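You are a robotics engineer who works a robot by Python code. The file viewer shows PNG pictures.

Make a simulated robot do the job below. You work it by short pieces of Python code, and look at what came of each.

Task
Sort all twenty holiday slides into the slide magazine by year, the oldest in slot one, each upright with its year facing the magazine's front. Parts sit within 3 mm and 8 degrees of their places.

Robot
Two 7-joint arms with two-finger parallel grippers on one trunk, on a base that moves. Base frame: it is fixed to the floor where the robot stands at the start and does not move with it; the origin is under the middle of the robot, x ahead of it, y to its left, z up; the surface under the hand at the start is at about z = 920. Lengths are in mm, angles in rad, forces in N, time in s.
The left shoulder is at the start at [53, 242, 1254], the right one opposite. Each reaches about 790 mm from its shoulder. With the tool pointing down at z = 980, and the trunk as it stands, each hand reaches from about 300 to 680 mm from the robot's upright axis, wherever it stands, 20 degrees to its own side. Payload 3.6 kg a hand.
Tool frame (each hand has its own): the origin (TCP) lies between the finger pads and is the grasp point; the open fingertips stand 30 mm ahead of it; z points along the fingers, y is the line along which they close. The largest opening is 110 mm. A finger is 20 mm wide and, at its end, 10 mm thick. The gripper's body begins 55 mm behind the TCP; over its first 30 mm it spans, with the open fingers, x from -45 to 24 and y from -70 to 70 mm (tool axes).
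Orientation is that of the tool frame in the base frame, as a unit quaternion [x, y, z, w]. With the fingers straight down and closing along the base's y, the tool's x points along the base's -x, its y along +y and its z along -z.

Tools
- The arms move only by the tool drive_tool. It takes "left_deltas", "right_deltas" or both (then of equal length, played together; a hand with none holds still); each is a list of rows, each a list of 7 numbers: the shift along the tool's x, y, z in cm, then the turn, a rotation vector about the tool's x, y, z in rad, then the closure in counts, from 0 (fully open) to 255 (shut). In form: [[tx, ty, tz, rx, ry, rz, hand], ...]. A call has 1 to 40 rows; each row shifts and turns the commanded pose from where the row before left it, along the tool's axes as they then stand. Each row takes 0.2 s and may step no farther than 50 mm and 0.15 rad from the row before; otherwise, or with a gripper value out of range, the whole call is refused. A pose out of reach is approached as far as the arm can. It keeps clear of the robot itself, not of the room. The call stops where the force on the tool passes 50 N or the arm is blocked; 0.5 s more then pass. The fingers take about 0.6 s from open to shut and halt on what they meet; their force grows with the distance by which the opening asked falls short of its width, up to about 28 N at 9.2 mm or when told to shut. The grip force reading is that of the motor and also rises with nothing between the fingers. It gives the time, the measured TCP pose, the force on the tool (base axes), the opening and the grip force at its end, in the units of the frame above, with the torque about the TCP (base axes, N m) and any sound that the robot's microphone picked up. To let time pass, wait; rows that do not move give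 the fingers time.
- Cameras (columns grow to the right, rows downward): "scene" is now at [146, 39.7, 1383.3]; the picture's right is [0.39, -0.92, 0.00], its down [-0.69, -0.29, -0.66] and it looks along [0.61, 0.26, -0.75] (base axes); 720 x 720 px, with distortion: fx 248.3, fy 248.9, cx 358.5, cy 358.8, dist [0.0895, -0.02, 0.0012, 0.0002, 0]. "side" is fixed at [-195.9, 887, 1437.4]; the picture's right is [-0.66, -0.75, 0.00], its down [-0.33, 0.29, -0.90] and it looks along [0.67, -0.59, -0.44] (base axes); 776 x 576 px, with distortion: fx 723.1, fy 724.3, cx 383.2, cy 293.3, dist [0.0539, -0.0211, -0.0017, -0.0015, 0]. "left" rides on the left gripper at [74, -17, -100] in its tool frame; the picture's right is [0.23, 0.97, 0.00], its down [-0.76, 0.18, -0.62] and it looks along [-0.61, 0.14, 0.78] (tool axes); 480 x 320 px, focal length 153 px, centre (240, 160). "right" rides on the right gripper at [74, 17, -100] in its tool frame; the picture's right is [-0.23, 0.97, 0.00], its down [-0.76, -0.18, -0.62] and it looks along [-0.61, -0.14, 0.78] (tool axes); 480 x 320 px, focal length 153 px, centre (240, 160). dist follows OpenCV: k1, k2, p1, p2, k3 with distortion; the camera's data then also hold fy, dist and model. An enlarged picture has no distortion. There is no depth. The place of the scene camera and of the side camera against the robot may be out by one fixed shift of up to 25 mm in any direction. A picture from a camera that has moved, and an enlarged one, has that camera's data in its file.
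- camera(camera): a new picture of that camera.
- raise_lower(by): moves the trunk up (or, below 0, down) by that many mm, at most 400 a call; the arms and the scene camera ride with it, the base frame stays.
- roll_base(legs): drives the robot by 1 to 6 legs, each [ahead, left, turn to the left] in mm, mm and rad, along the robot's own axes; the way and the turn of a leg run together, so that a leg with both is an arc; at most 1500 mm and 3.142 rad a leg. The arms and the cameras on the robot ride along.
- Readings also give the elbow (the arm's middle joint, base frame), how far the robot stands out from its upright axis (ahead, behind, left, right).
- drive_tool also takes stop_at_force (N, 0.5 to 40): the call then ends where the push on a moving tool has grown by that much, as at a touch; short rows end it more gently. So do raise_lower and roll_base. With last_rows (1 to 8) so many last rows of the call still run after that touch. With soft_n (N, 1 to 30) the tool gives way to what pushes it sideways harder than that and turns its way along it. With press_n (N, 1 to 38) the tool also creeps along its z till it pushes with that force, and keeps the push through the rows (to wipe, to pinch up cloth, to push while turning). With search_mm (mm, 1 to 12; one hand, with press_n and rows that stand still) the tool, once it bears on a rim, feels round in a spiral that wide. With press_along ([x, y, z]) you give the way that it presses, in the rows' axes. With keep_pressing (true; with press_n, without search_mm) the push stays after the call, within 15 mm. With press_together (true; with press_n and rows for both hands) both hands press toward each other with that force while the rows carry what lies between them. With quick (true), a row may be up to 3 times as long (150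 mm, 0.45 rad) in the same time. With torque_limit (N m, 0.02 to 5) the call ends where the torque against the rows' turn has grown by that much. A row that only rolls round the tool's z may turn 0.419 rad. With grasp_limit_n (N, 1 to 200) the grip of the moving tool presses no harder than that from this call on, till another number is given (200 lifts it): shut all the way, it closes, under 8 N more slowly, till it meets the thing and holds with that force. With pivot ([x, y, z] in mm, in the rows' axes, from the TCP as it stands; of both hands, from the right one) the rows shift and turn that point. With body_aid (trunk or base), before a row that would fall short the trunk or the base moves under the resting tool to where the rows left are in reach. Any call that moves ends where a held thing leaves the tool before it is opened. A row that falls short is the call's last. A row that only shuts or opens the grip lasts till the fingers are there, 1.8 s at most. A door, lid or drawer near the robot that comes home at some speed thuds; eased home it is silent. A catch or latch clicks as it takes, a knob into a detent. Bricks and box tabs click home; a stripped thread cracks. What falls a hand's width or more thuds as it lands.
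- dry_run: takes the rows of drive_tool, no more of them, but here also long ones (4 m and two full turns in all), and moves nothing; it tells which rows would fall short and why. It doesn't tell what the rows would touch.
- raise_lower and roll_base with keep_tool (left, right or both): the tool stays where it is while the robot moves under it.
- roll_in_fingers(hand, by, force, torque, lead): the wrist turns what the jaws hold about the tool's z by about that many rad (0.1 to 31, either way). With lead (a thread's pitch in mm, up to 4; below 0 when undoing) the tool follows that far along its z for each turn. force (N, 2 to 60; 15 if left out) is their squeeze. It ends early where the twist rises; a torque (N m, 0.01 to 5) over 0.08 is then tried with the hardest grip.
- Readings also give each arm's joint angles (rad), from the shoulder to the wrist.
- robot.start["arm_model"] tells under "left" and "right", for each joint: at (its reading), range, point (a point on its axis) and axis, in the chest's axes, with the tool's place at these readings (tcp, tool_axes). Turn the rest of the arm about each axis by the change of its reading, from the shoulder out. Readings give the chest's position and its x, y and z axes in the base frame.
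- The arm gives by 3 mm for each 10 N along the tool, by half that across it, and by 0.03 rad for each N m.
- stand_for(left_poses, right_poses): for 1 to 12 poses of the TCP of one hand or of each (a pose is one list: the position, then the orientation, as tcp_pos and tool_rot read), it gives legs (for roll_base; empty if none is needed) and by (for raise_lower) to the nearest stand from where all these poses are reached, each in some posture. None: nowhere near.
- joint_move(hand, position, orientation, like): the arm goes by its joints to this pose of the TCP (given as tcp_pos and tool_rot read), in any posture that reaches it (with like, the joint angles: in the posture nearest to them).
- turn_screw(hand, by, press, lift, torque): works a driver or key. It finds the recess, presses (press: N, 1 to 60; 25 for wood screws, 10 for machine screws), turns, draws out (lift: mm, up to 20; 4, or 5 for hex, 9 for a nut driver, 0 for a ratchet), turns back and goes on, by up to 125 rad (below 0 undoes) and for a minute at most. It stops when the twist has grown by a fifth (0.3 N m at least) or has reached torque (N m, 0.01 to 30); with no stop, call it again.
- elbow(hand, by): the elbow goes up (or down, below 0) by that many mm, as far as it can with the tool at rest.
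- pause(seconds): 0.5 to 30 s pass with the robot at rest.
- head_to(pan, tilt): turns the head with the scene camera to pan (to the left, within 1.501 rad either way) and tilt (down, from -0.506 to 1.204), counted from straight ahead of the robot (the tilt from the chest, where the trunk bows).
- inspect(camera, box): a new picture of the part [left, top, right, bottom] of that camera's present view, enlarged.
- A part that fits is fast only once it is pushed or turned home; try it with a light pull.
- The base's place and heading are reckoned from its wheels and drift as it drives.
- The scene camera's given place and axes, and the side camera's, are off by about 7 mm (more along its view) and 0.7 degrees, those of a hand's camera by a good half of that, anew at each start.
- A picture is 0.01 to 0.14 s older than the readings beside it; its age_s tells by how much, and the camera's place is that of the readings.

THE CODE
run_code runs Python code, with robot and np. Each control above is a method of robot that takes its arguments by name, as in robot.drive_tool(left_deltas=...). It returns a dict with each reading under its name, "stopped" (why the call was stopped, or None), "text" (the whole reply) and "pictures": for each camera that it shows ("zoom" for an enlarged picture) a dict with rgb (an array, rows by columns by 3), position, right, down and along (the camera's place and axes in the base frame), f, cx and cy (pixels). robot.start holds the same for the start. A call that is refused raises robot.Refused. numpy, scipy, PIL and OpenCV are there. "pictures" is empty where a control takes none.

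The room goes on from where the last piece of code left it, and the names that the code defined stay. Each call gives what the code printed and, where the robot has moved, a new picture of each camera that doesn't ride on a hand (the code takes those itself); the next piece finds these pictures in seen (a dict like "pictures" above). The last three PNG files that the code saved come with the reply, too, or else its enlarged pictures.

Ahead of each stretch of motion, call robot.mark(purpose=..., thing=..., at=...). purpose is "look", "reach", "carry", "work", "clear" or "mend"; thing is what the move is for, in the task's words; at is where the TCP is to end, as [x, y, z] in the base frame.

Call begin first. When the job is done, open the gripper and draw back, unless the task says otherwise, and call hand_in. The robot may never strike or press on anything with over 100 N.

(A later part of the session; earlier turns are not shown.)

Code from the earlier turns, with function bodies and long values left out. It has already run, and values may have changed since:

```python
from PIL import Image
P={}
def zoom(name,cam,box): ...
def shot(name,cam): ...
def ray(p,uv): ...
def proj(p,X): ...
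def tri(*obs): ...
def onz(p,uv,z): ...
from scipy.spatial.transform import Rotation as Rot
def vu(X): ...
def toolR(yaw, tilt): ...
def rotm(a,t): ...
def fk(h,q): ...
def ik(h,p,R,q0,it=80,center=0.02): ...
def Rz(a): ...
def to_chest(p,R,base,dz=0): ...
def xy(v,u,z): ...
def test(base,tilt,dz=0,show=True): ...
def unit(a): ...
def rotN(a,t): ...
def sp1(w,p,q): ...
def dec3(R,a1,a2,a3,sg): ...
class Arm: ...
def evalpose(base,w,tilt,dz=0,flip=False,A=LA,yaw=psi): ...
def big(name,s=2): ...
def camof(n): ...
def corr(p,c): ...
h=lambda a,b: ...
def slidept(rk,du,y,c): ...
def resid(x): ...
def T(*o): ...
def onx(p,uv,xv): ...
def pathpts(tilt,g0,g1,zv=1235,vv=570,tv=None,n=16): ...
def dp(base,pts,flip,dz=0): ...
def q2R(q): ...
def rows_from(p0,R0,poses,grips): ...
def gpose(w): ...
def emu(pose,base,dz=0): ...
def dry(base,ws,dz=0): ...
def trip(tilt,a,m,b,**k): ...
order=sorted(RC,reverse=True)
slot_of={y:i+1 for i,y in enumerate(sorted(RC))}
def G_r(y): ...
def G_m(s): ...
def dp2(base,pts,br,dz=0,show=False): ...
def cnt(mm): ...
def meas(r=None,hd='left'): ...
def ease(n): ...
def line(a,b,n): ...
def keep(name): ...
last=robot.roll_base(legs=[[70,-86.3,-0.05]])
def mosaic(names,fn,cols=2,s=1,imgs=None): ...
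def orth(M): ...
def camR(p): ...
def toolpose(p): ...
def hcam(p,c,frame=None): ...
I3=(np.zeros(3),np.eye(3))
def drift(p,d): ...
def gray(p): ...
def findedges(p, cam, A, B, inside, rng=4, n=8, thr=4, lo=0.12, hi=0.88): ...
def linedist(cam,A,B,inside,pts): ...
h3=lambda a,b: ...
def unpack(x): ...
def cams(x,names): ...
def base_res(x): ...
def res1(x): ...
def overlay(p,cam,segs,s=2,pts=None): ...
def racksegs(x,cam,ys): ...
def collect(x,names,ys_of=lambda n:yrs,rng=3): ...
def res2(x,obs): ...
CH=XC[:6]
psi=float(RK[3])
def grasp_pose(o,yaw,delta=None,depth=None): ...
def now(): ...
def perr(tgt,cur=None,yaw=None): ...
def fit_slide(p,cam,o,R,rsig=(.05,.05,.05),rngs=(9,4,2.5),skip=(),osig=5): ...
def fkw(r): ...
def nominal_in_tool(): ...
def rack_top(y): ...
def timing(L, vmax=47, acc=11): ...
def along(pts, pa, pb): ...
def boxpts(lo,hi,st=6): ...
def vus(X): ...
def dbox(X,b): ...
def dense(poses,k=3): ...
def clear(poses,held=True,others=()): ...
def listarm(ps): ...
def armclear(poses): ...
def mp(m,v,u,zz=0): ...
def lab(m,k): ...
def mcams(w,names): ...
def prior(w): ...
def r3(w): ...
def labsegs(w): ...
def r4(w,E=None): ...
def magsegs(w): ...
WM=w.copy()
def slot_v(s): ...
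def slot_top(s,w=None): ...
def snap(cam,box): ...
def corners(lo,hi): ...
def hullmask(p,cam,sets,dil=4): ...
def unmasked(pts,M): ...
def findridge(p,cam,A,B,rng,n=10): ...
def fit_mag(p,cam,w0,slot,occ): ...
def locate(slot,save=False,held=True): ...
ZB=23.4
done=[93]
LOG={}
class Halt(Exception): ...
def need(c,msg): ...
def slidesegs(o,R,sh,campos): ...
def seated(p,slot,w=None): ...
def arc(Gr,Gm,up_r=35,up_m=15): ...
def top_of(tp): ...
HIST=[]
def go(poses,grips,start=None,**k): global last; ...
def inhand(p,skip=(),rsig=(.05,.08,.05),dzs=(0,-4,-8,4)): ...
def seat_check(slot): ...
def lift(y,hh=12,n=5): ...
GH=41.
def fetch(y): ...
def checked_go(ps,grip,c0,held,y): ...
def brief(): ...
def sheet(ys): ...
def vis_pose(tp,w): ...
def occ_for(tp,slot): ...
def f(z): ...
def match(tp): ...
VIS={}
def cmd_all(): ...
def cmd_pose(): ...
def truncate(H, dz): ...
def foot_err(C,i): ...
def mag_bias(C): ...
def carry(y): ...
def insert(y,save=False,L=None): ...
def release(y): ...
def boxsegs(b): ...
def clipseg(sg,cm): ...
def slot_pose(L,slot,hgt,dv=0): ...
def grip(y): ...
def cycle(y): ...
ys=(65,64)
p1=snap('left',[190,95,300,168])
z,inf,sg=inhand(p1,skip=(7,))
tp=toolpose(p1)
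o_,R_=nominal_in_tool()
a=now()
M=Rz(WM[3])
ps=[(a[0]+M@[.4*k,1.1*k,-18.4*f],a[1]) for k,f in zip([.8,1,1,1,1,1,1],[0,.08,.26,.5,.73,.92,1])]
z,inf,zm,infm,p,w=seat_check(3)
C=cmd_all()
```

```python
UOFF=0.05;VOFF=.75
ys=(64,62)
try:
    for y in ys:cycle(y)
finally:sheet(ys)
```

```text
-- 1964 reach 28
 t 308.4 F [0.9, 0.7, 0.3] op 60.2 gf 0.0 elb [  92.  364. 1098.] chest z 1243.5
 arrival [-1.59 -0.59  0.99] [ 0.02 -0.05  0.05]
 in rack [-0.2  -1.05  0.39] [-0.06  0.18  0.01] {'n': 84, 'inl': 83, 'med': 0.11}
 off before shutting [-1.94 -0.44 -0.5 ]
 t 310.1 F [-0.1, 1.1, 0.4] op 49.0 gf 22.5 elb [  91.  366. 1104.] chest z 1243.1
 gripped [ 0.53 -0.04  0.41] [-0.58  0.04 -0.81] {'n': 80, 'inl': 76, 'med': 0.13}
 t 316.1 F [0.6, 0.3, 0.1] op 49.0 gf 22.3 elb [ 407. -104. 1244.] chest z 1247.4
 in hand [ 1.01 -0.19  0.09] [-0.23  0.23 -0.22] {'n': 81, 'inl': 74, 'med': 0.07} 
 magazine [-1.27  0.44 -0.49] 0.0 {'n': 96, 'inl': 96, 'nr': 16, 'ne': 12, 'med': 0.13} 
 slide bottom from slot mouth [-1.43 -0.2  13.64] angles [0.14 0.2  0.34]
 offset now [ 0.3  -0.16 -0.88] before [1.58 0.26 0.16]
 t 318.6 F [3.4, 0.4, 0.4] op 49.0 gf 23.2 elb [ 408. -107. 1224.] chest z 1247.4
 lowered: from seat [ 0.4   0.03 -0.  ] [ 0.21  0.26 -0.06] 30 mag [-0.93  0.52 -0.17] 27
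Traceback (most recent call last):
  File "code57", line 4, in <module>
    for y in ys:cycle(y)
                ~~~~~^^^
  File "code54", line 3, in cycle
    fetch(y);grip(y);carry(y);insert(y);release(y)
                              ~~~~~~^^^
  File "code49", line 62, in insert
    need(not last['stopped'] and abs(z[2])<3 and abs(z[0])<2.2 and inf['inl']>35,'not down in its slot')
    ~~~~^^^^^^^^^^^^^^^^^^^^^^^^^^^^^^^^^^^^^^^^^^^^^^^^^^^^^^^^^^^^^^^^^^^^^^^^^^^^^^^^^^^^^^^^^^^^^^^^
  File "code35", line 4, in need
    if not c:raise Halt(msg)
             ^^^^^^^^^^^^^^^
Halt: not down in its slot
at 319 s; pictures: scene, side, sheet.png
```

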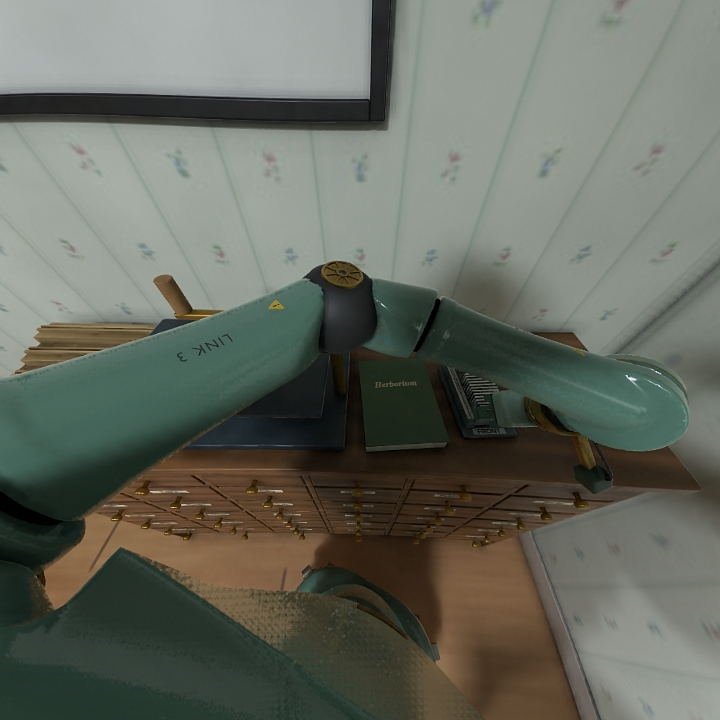

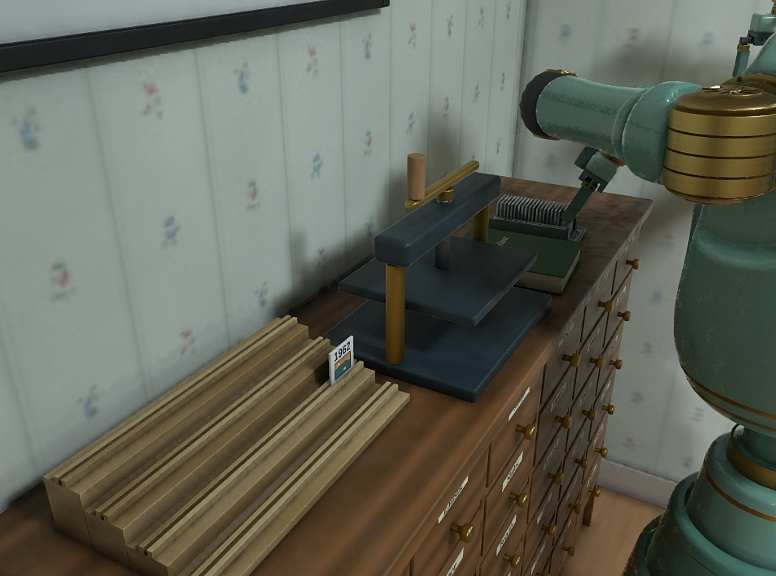

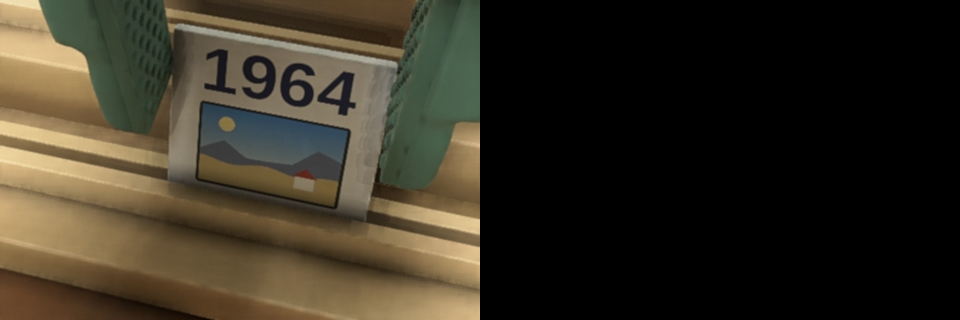

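```python
p1=snap('left',[190,95,300,168]);z,inf,sg=seated(p1,2);print(z[:3],z[3:]*57.3,inf)
Image.fromarray(np.rot90(overlay(p1,hcam(p1,CH),sg,2),2)).save('ov.png');zoom('sd_m','side',[510,180,600,247])
```

```text
[-0.62  0.55  2.09] [ 0.22  0.07 -0.13] {'n': 46, 'inl': 43, 'med': 0.12}
at 319 s; pictures: ov.png, sd_m.png
```

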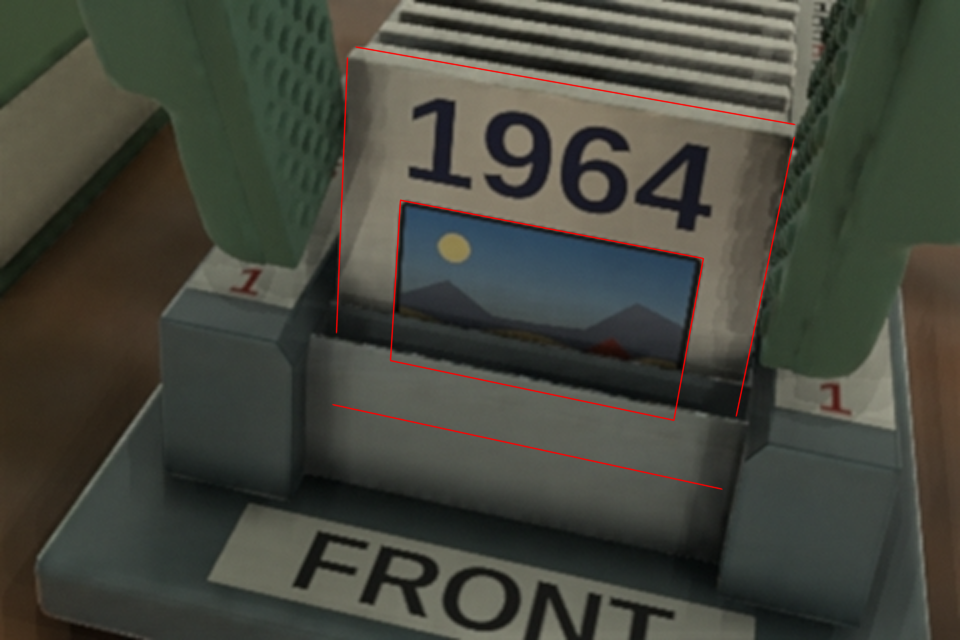

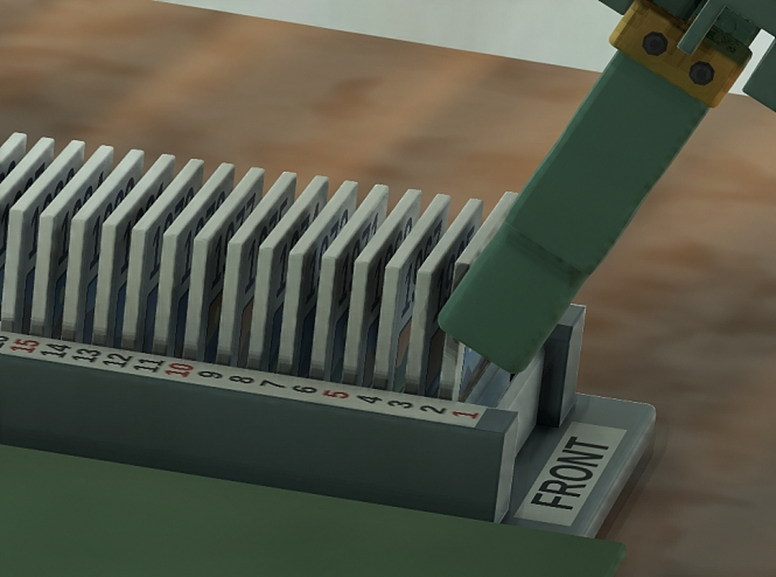

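```python
def release_simple(y):
    s=slot_of[y];c0=now();robot.mark(purpose='clear',thing=f'slide 19{y}',at=list(map(float,c0[0])))
    go([c0]*2,cnt(60),start=c0);p=snap('left',[190,95,300,168]);z,inf,sg=seated(p,s);LOG[y]['rel']=p;LOG[y]['zs']=z
    print(f' 19{y} released in slot {s}',z[:3],z[3:]*57.3,inf,'op',last['left_opening']);done.append(y)
    need(abs(z[2])<2.5 and abs(z[0])<2.8 and inf['inl']>30 and last['left_opening']>58,'not seated')
VOFF=1.1
try:
    release_simple(64);fetch(62);grip(62);carry(62);L=locate(1,True)
finally:sheet((64,62))
```

```text
1964 released in slot 2 [ 0.48 -0.53 -0.8 ] [ 0.05  1.4  -0.2 ] {'n': 59, 'inl': 57, 'med': 0.11} op 60.0
-- 1962 reach 27
 t 325.2 F [0.3, 0.0, 0.4] op 60.0 gf 0.1 elb [ 167.  406. 1175.] chest z 1247.6
 arrival [-1.44  0.88 -0.28] [-0.08  0.14 -0.25]
 in rack [-1.13 -0.12 -1.81] [-0.15  0.18 -0.15] {'n': 84, 'inl': 84, 'med': 0.12}
 off before shutting [-0.86  0.1   0.42]
 t 326.4 F [-0.2, -0.4, 0.4] op 49.2 gf 22.2 elb [ 170.  406. 1175.] chest z 1247.7
 gripped [ 0.47 -0.14 -0.33] [-0.26  0.26 -0.74] {'n': 84, 'inl': 80, 'med': 0.14}
 t 332.0 F [-0.3, -0.1, 0.7] op 49.2 gf 22.6 elb [ 410. -109. 1243.] chest z 1244.9
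 in hand [ 0.48 -0.2  -0.38] [-0.16  0.16 -0.57] {'n': 86, 'inl': 72, 'med': 0.12} 
 magazine [-0.99  0.55  1.62] -0.08 {'n': 72, 'inl': 72, 'nr': 6, 'ne': 12, 'med': 0.12} 
 slide bottom from slot mouth [-1.42 -0.74 14.63] angles [ 0.11 -0.01  0.14]
at 332 s; pictures: scene, side, loc.png, sheet.png
```

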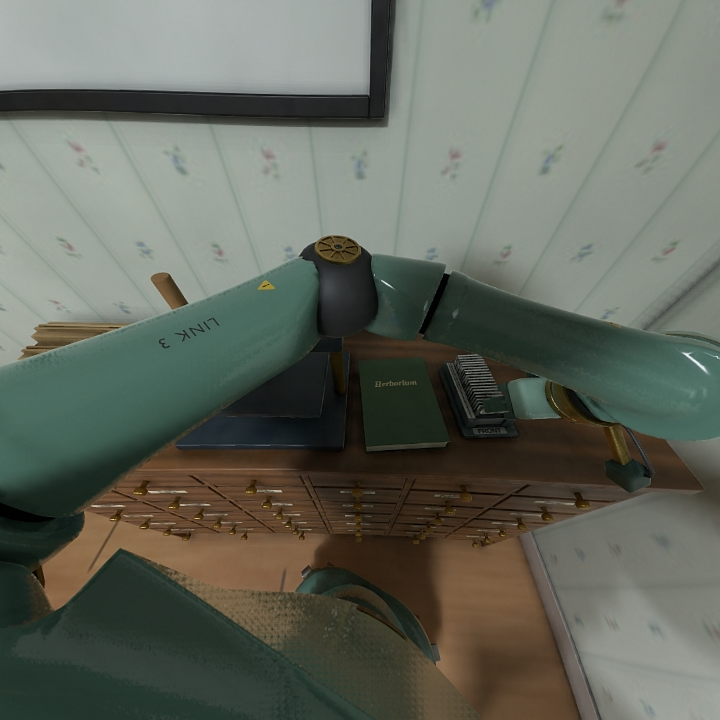

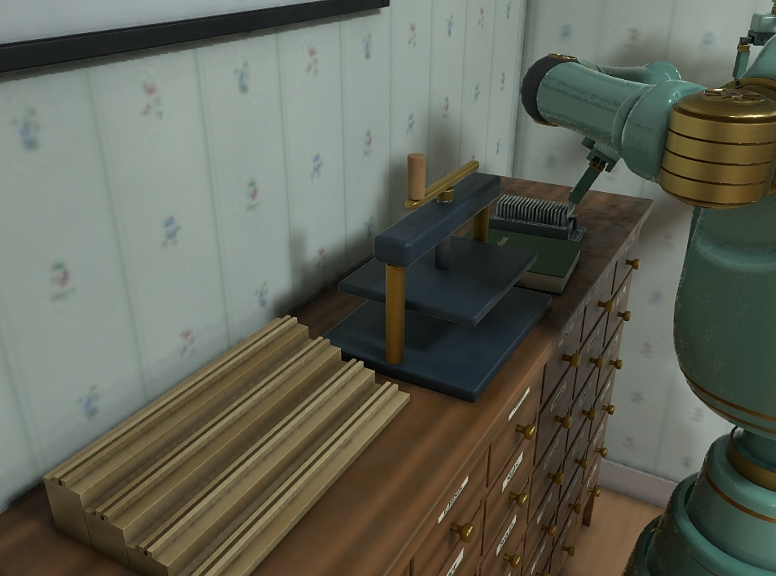

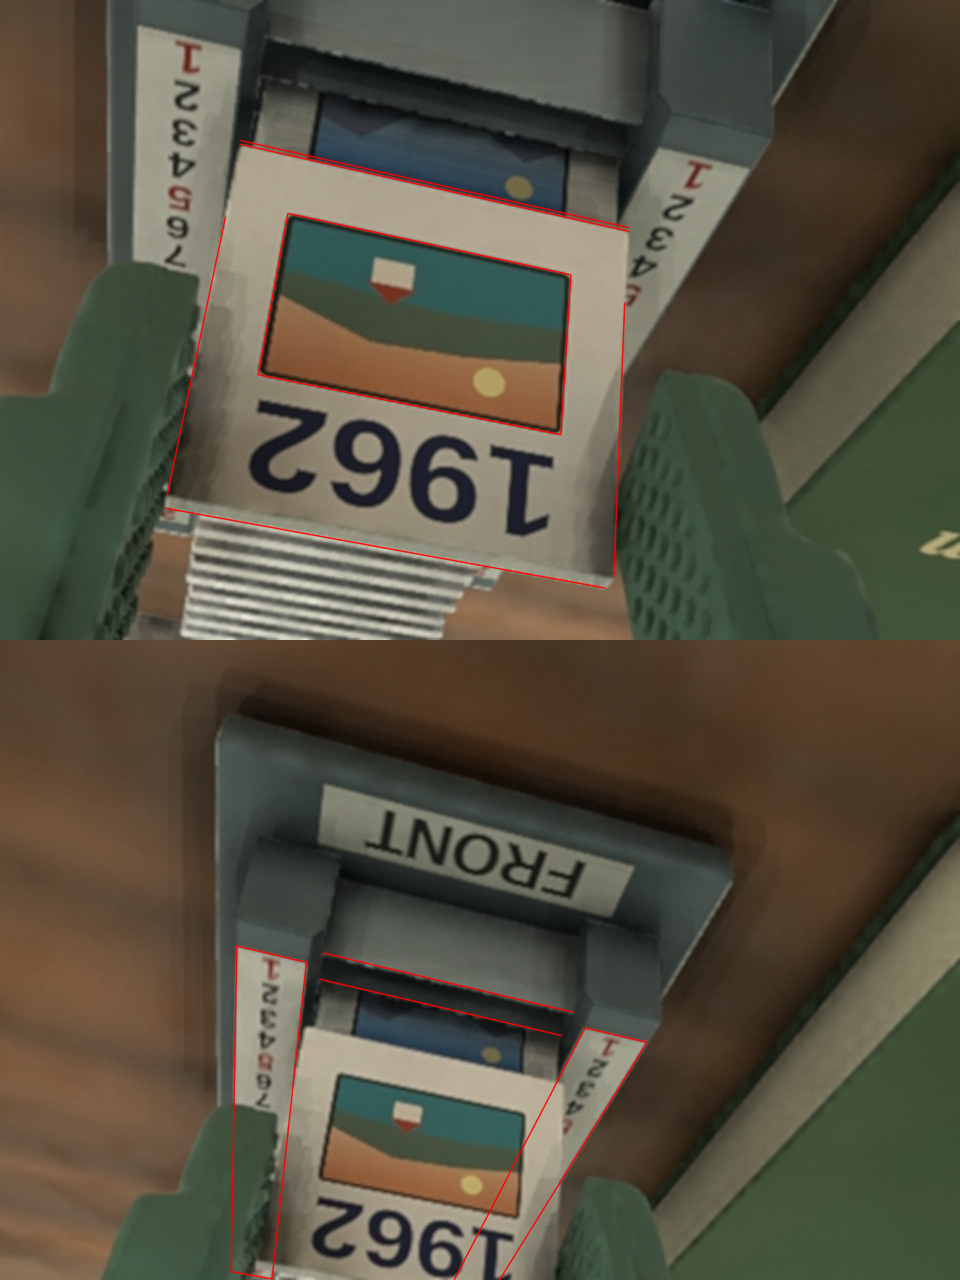

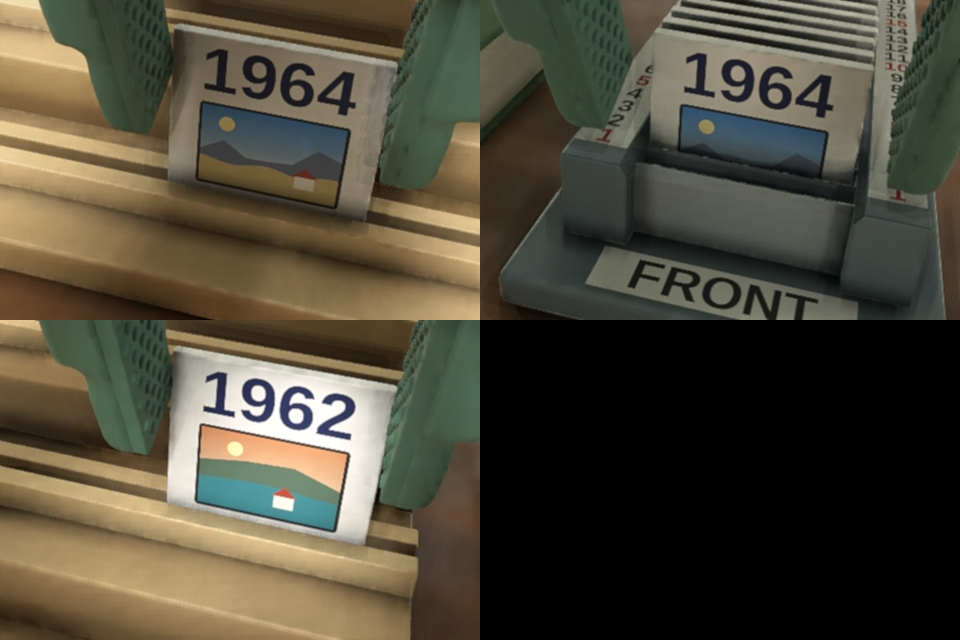

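```python
a=L['tp'];M=Rz(WM[3]);dz=(-ZB+.7)-L['b'][2];n=10;v=np.ones(n);v[0]=.35;v[1]=.75;v[-2]=.7;v[-1]=.25
ps=[(a[0]+M@[1.45*k,.55*k,dz*f],a[1]) for f,k in zip(np.cumsum(v)/v.sum(),[.35,.75]+[1]*n)]
robot.mark(purpose='carry',thing='slide 1962',at=list(map(float,ps[-1][0])))
go(ps,cnt(GH),start=a,stop_at_force=5);brief()
p1=snap('left',[190,95,300,168]);z,inf,sg=seated(p1,1);print(z[:3],z[3:]*57.3,inf);LOG[62]['in']=p1
try:
    need(not last['stopped'] and abs(z[2])<3.5 and abs(z[0])<2.5 and inf['inl']>30,'not down in its slot')
    release_simple(62)
finally:mosaic(None,'sheet.png',imgs=[np.rot90(LOG[62][k]['rgb'],2) for k in('in','rel') if k in LOG[62]]);zoom('sd_m','side',[485,175,605,265])
```

```text
t 334.2 F [0.3, -1.2, -0.9] op 49.2 gf 22.8 elb [ 410. -108. 1216.] chest z 1244.9
[-1.41 -0.74  2.31] [0.26 0.24 0.23] {'n': 51, 'inl': 47, 'med': 0.13}
 1962 released in slot 1 [-0.04 -0.07 -0.69] [ 0.04  1.94 -0.1 ] {'n': 60, 'inl': 54, 'med': 0.07} op 59.9
at 335 s; pictures: scene, side, sheet.png, sd_m.png
```

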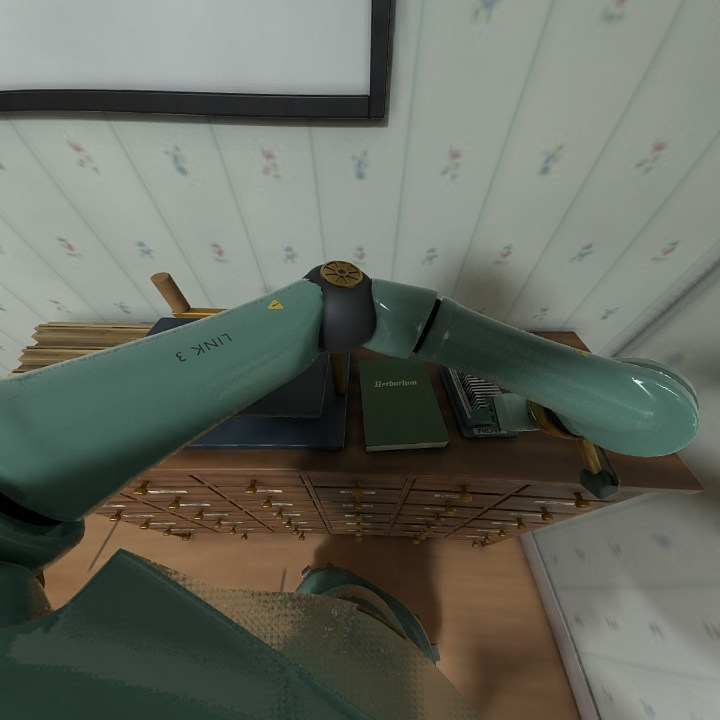

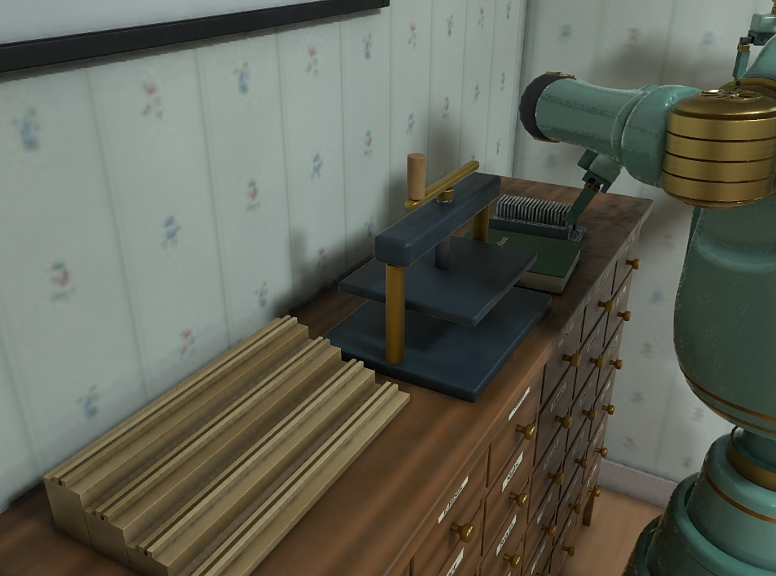

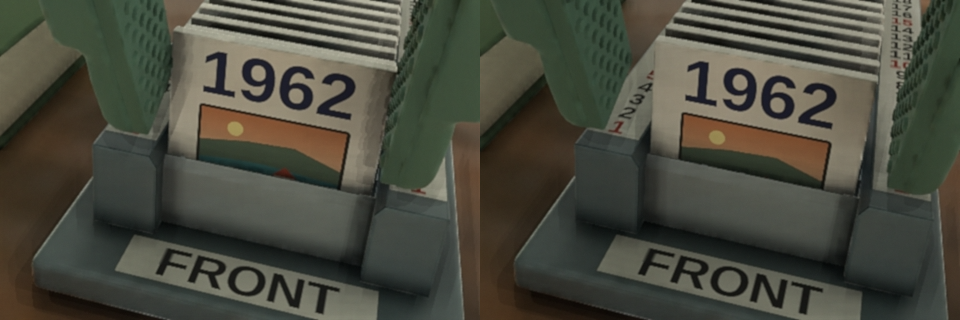

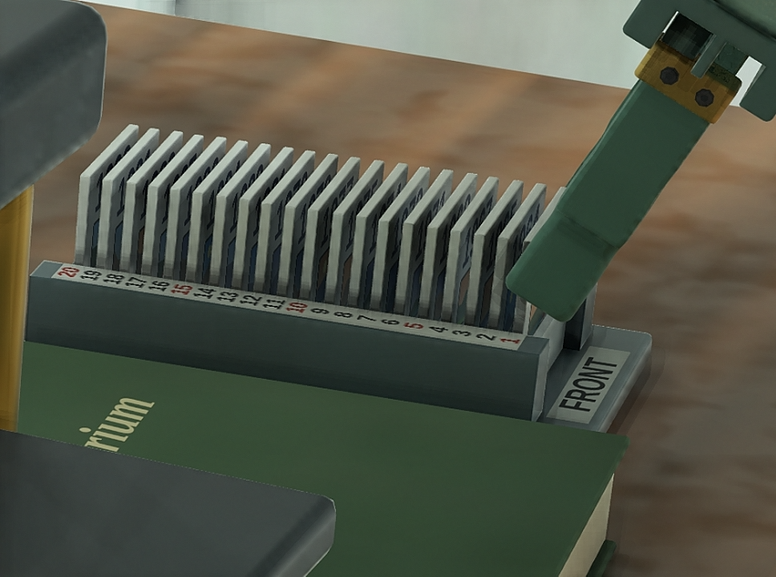

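```python
c0=now();n=9;e=ease(n);ps=[(c0[0]+Rz(psi)@[-15*s**2,70*s**2.5,190*s],c0[1]) for s in e]
gr=[cnt(60)]*2+list(np.linspace(cnt(70),0,n-2))
print(clear(ps,False),armclear(ps));t=robot.dry_run(left_deltas=rows_from(*c0,ps,gr))['text'];print(t)
need(t.startswith('every'),t)
robot.mark(purpose='clear',thing='slide magazine',at=list(map(float,ps[-1][0])))
go(ps,gr,start=c0);brief()
zoom('sd_f','side',[485,175,605,265]);zoom('sc_f','scene',[420,335,535,450])
# model of seated slides against the side view
cm=corr(P['sd_f'],WM[13:19]);sg=[(slot_top(s)+Rz(WM[3])@[-1.5,25,0],slot_top(s)+Rz(WM[3])@[-1.5,-25,0]) for s in range(1,21)]+labsegs(WM)
Image.fromarray(overlay(P['sd_f'],cm,sg,2)[150:850,:1400]).save('ov.png')
print([(slot_of[y],1900+y) for y in done[::-1]])
```

```text
{'bar': 174, 'knob': 382, 'lever': 235, 'press': 234, 'platen': 238, 'post': 435, 'book': 47, 'wall': 247} {'knob': (193, -305, [443, -59, 1288]), 'bar': (82, -375, [397, -101, 1147]), 'lever': (106, -375, [406, -102, 1173])}
every row is in reach
 t 337.4 F [-0.2, -0.4, 0.5] op 109.8 gf 0.0 elb [ 422.  -44. 1382.] chest z 1252.3
[(1, 1962), (2, 1964), (3, 1965), (4, 1967), (5, 1968), (6, 1971), (7, 1972), (8, 1974), (9, 1975), (10, 1977), (11, 1978), (12, 1979), (13, 1981), (14, 1983), (15, 1984), (16, 1986), (17, 1987), (18, 1989), (19, 1991), (20, 1993)]
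at 337 s; pictures: scene, side, sd_f.png, sc_f.png, ov.png
```

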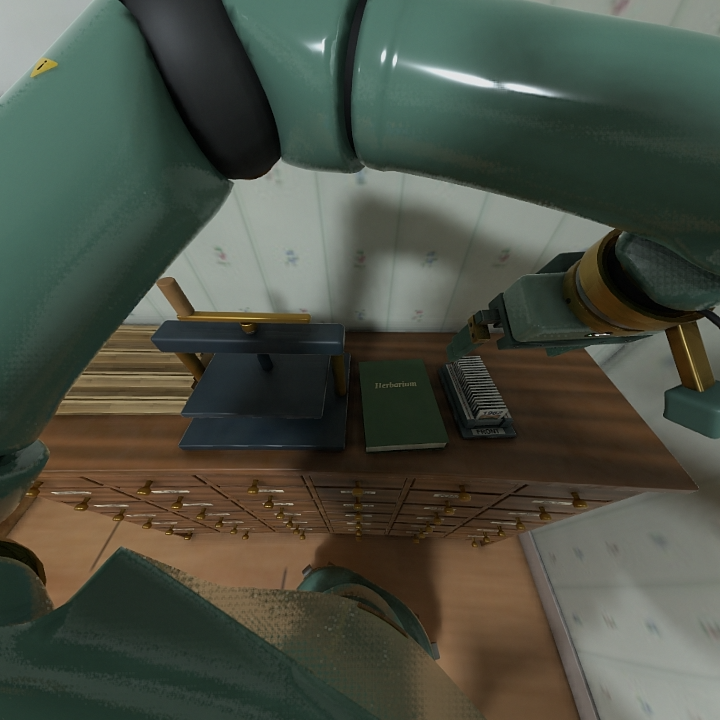

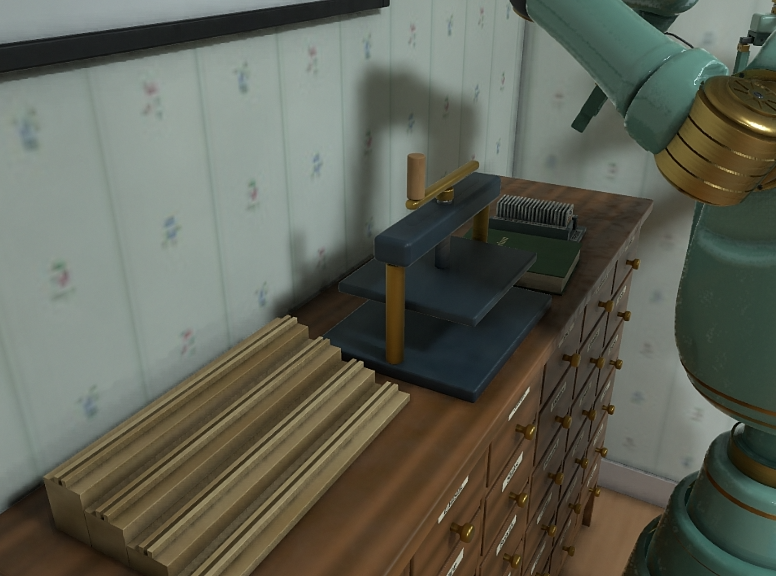

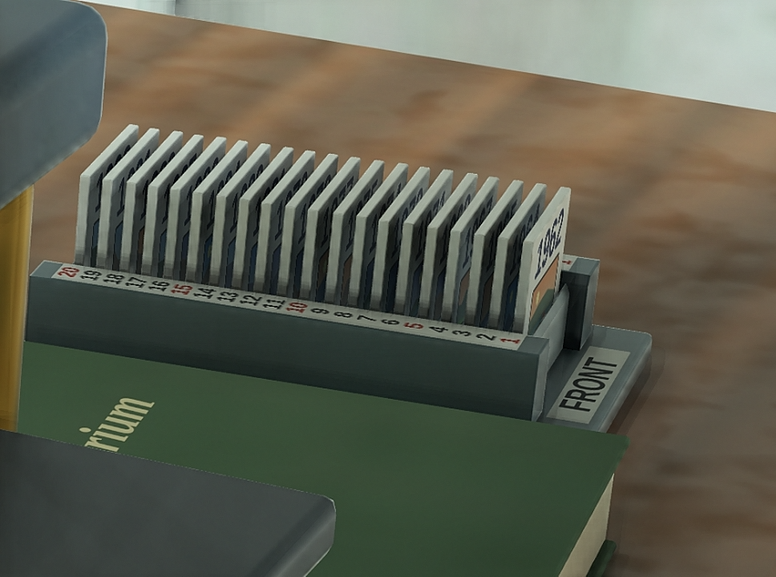

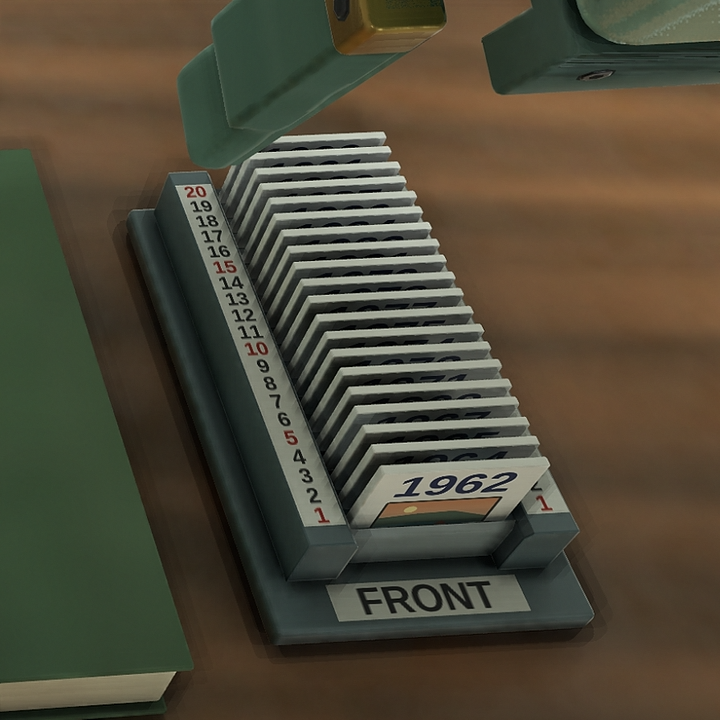

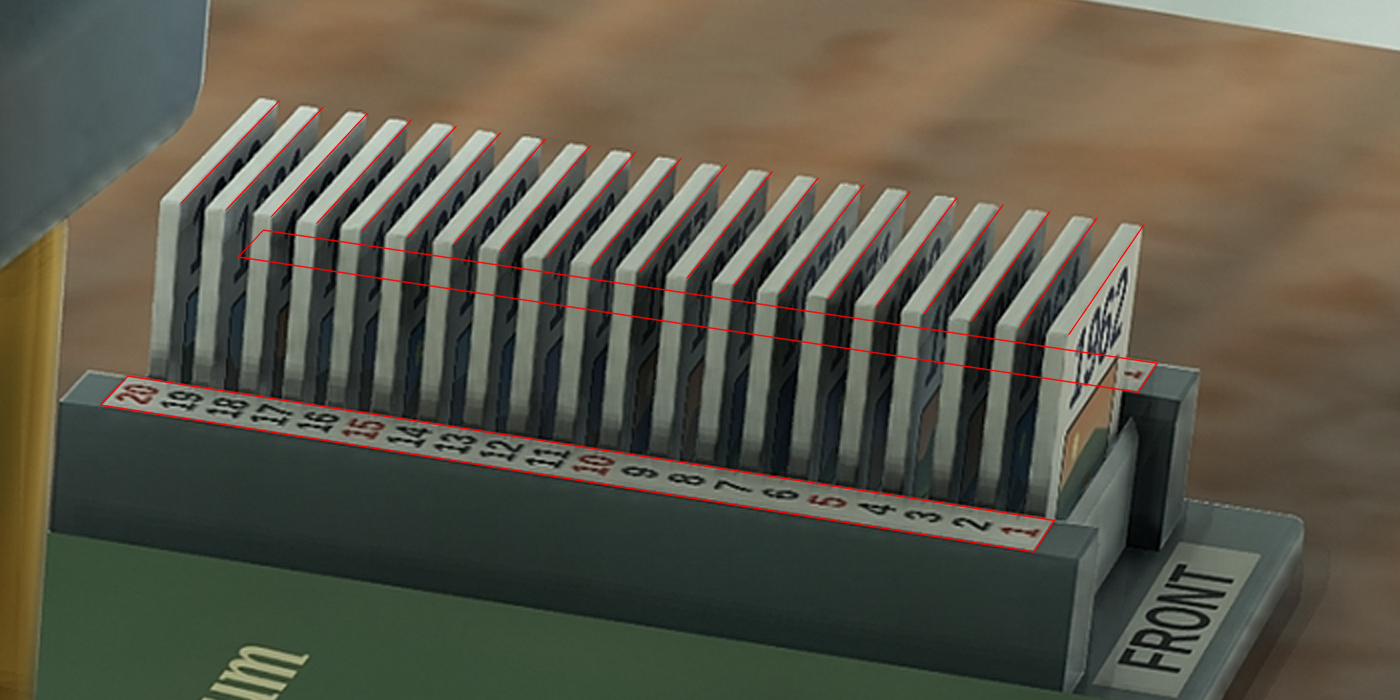

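Request:
hand_in()

```text
Handed in.
```

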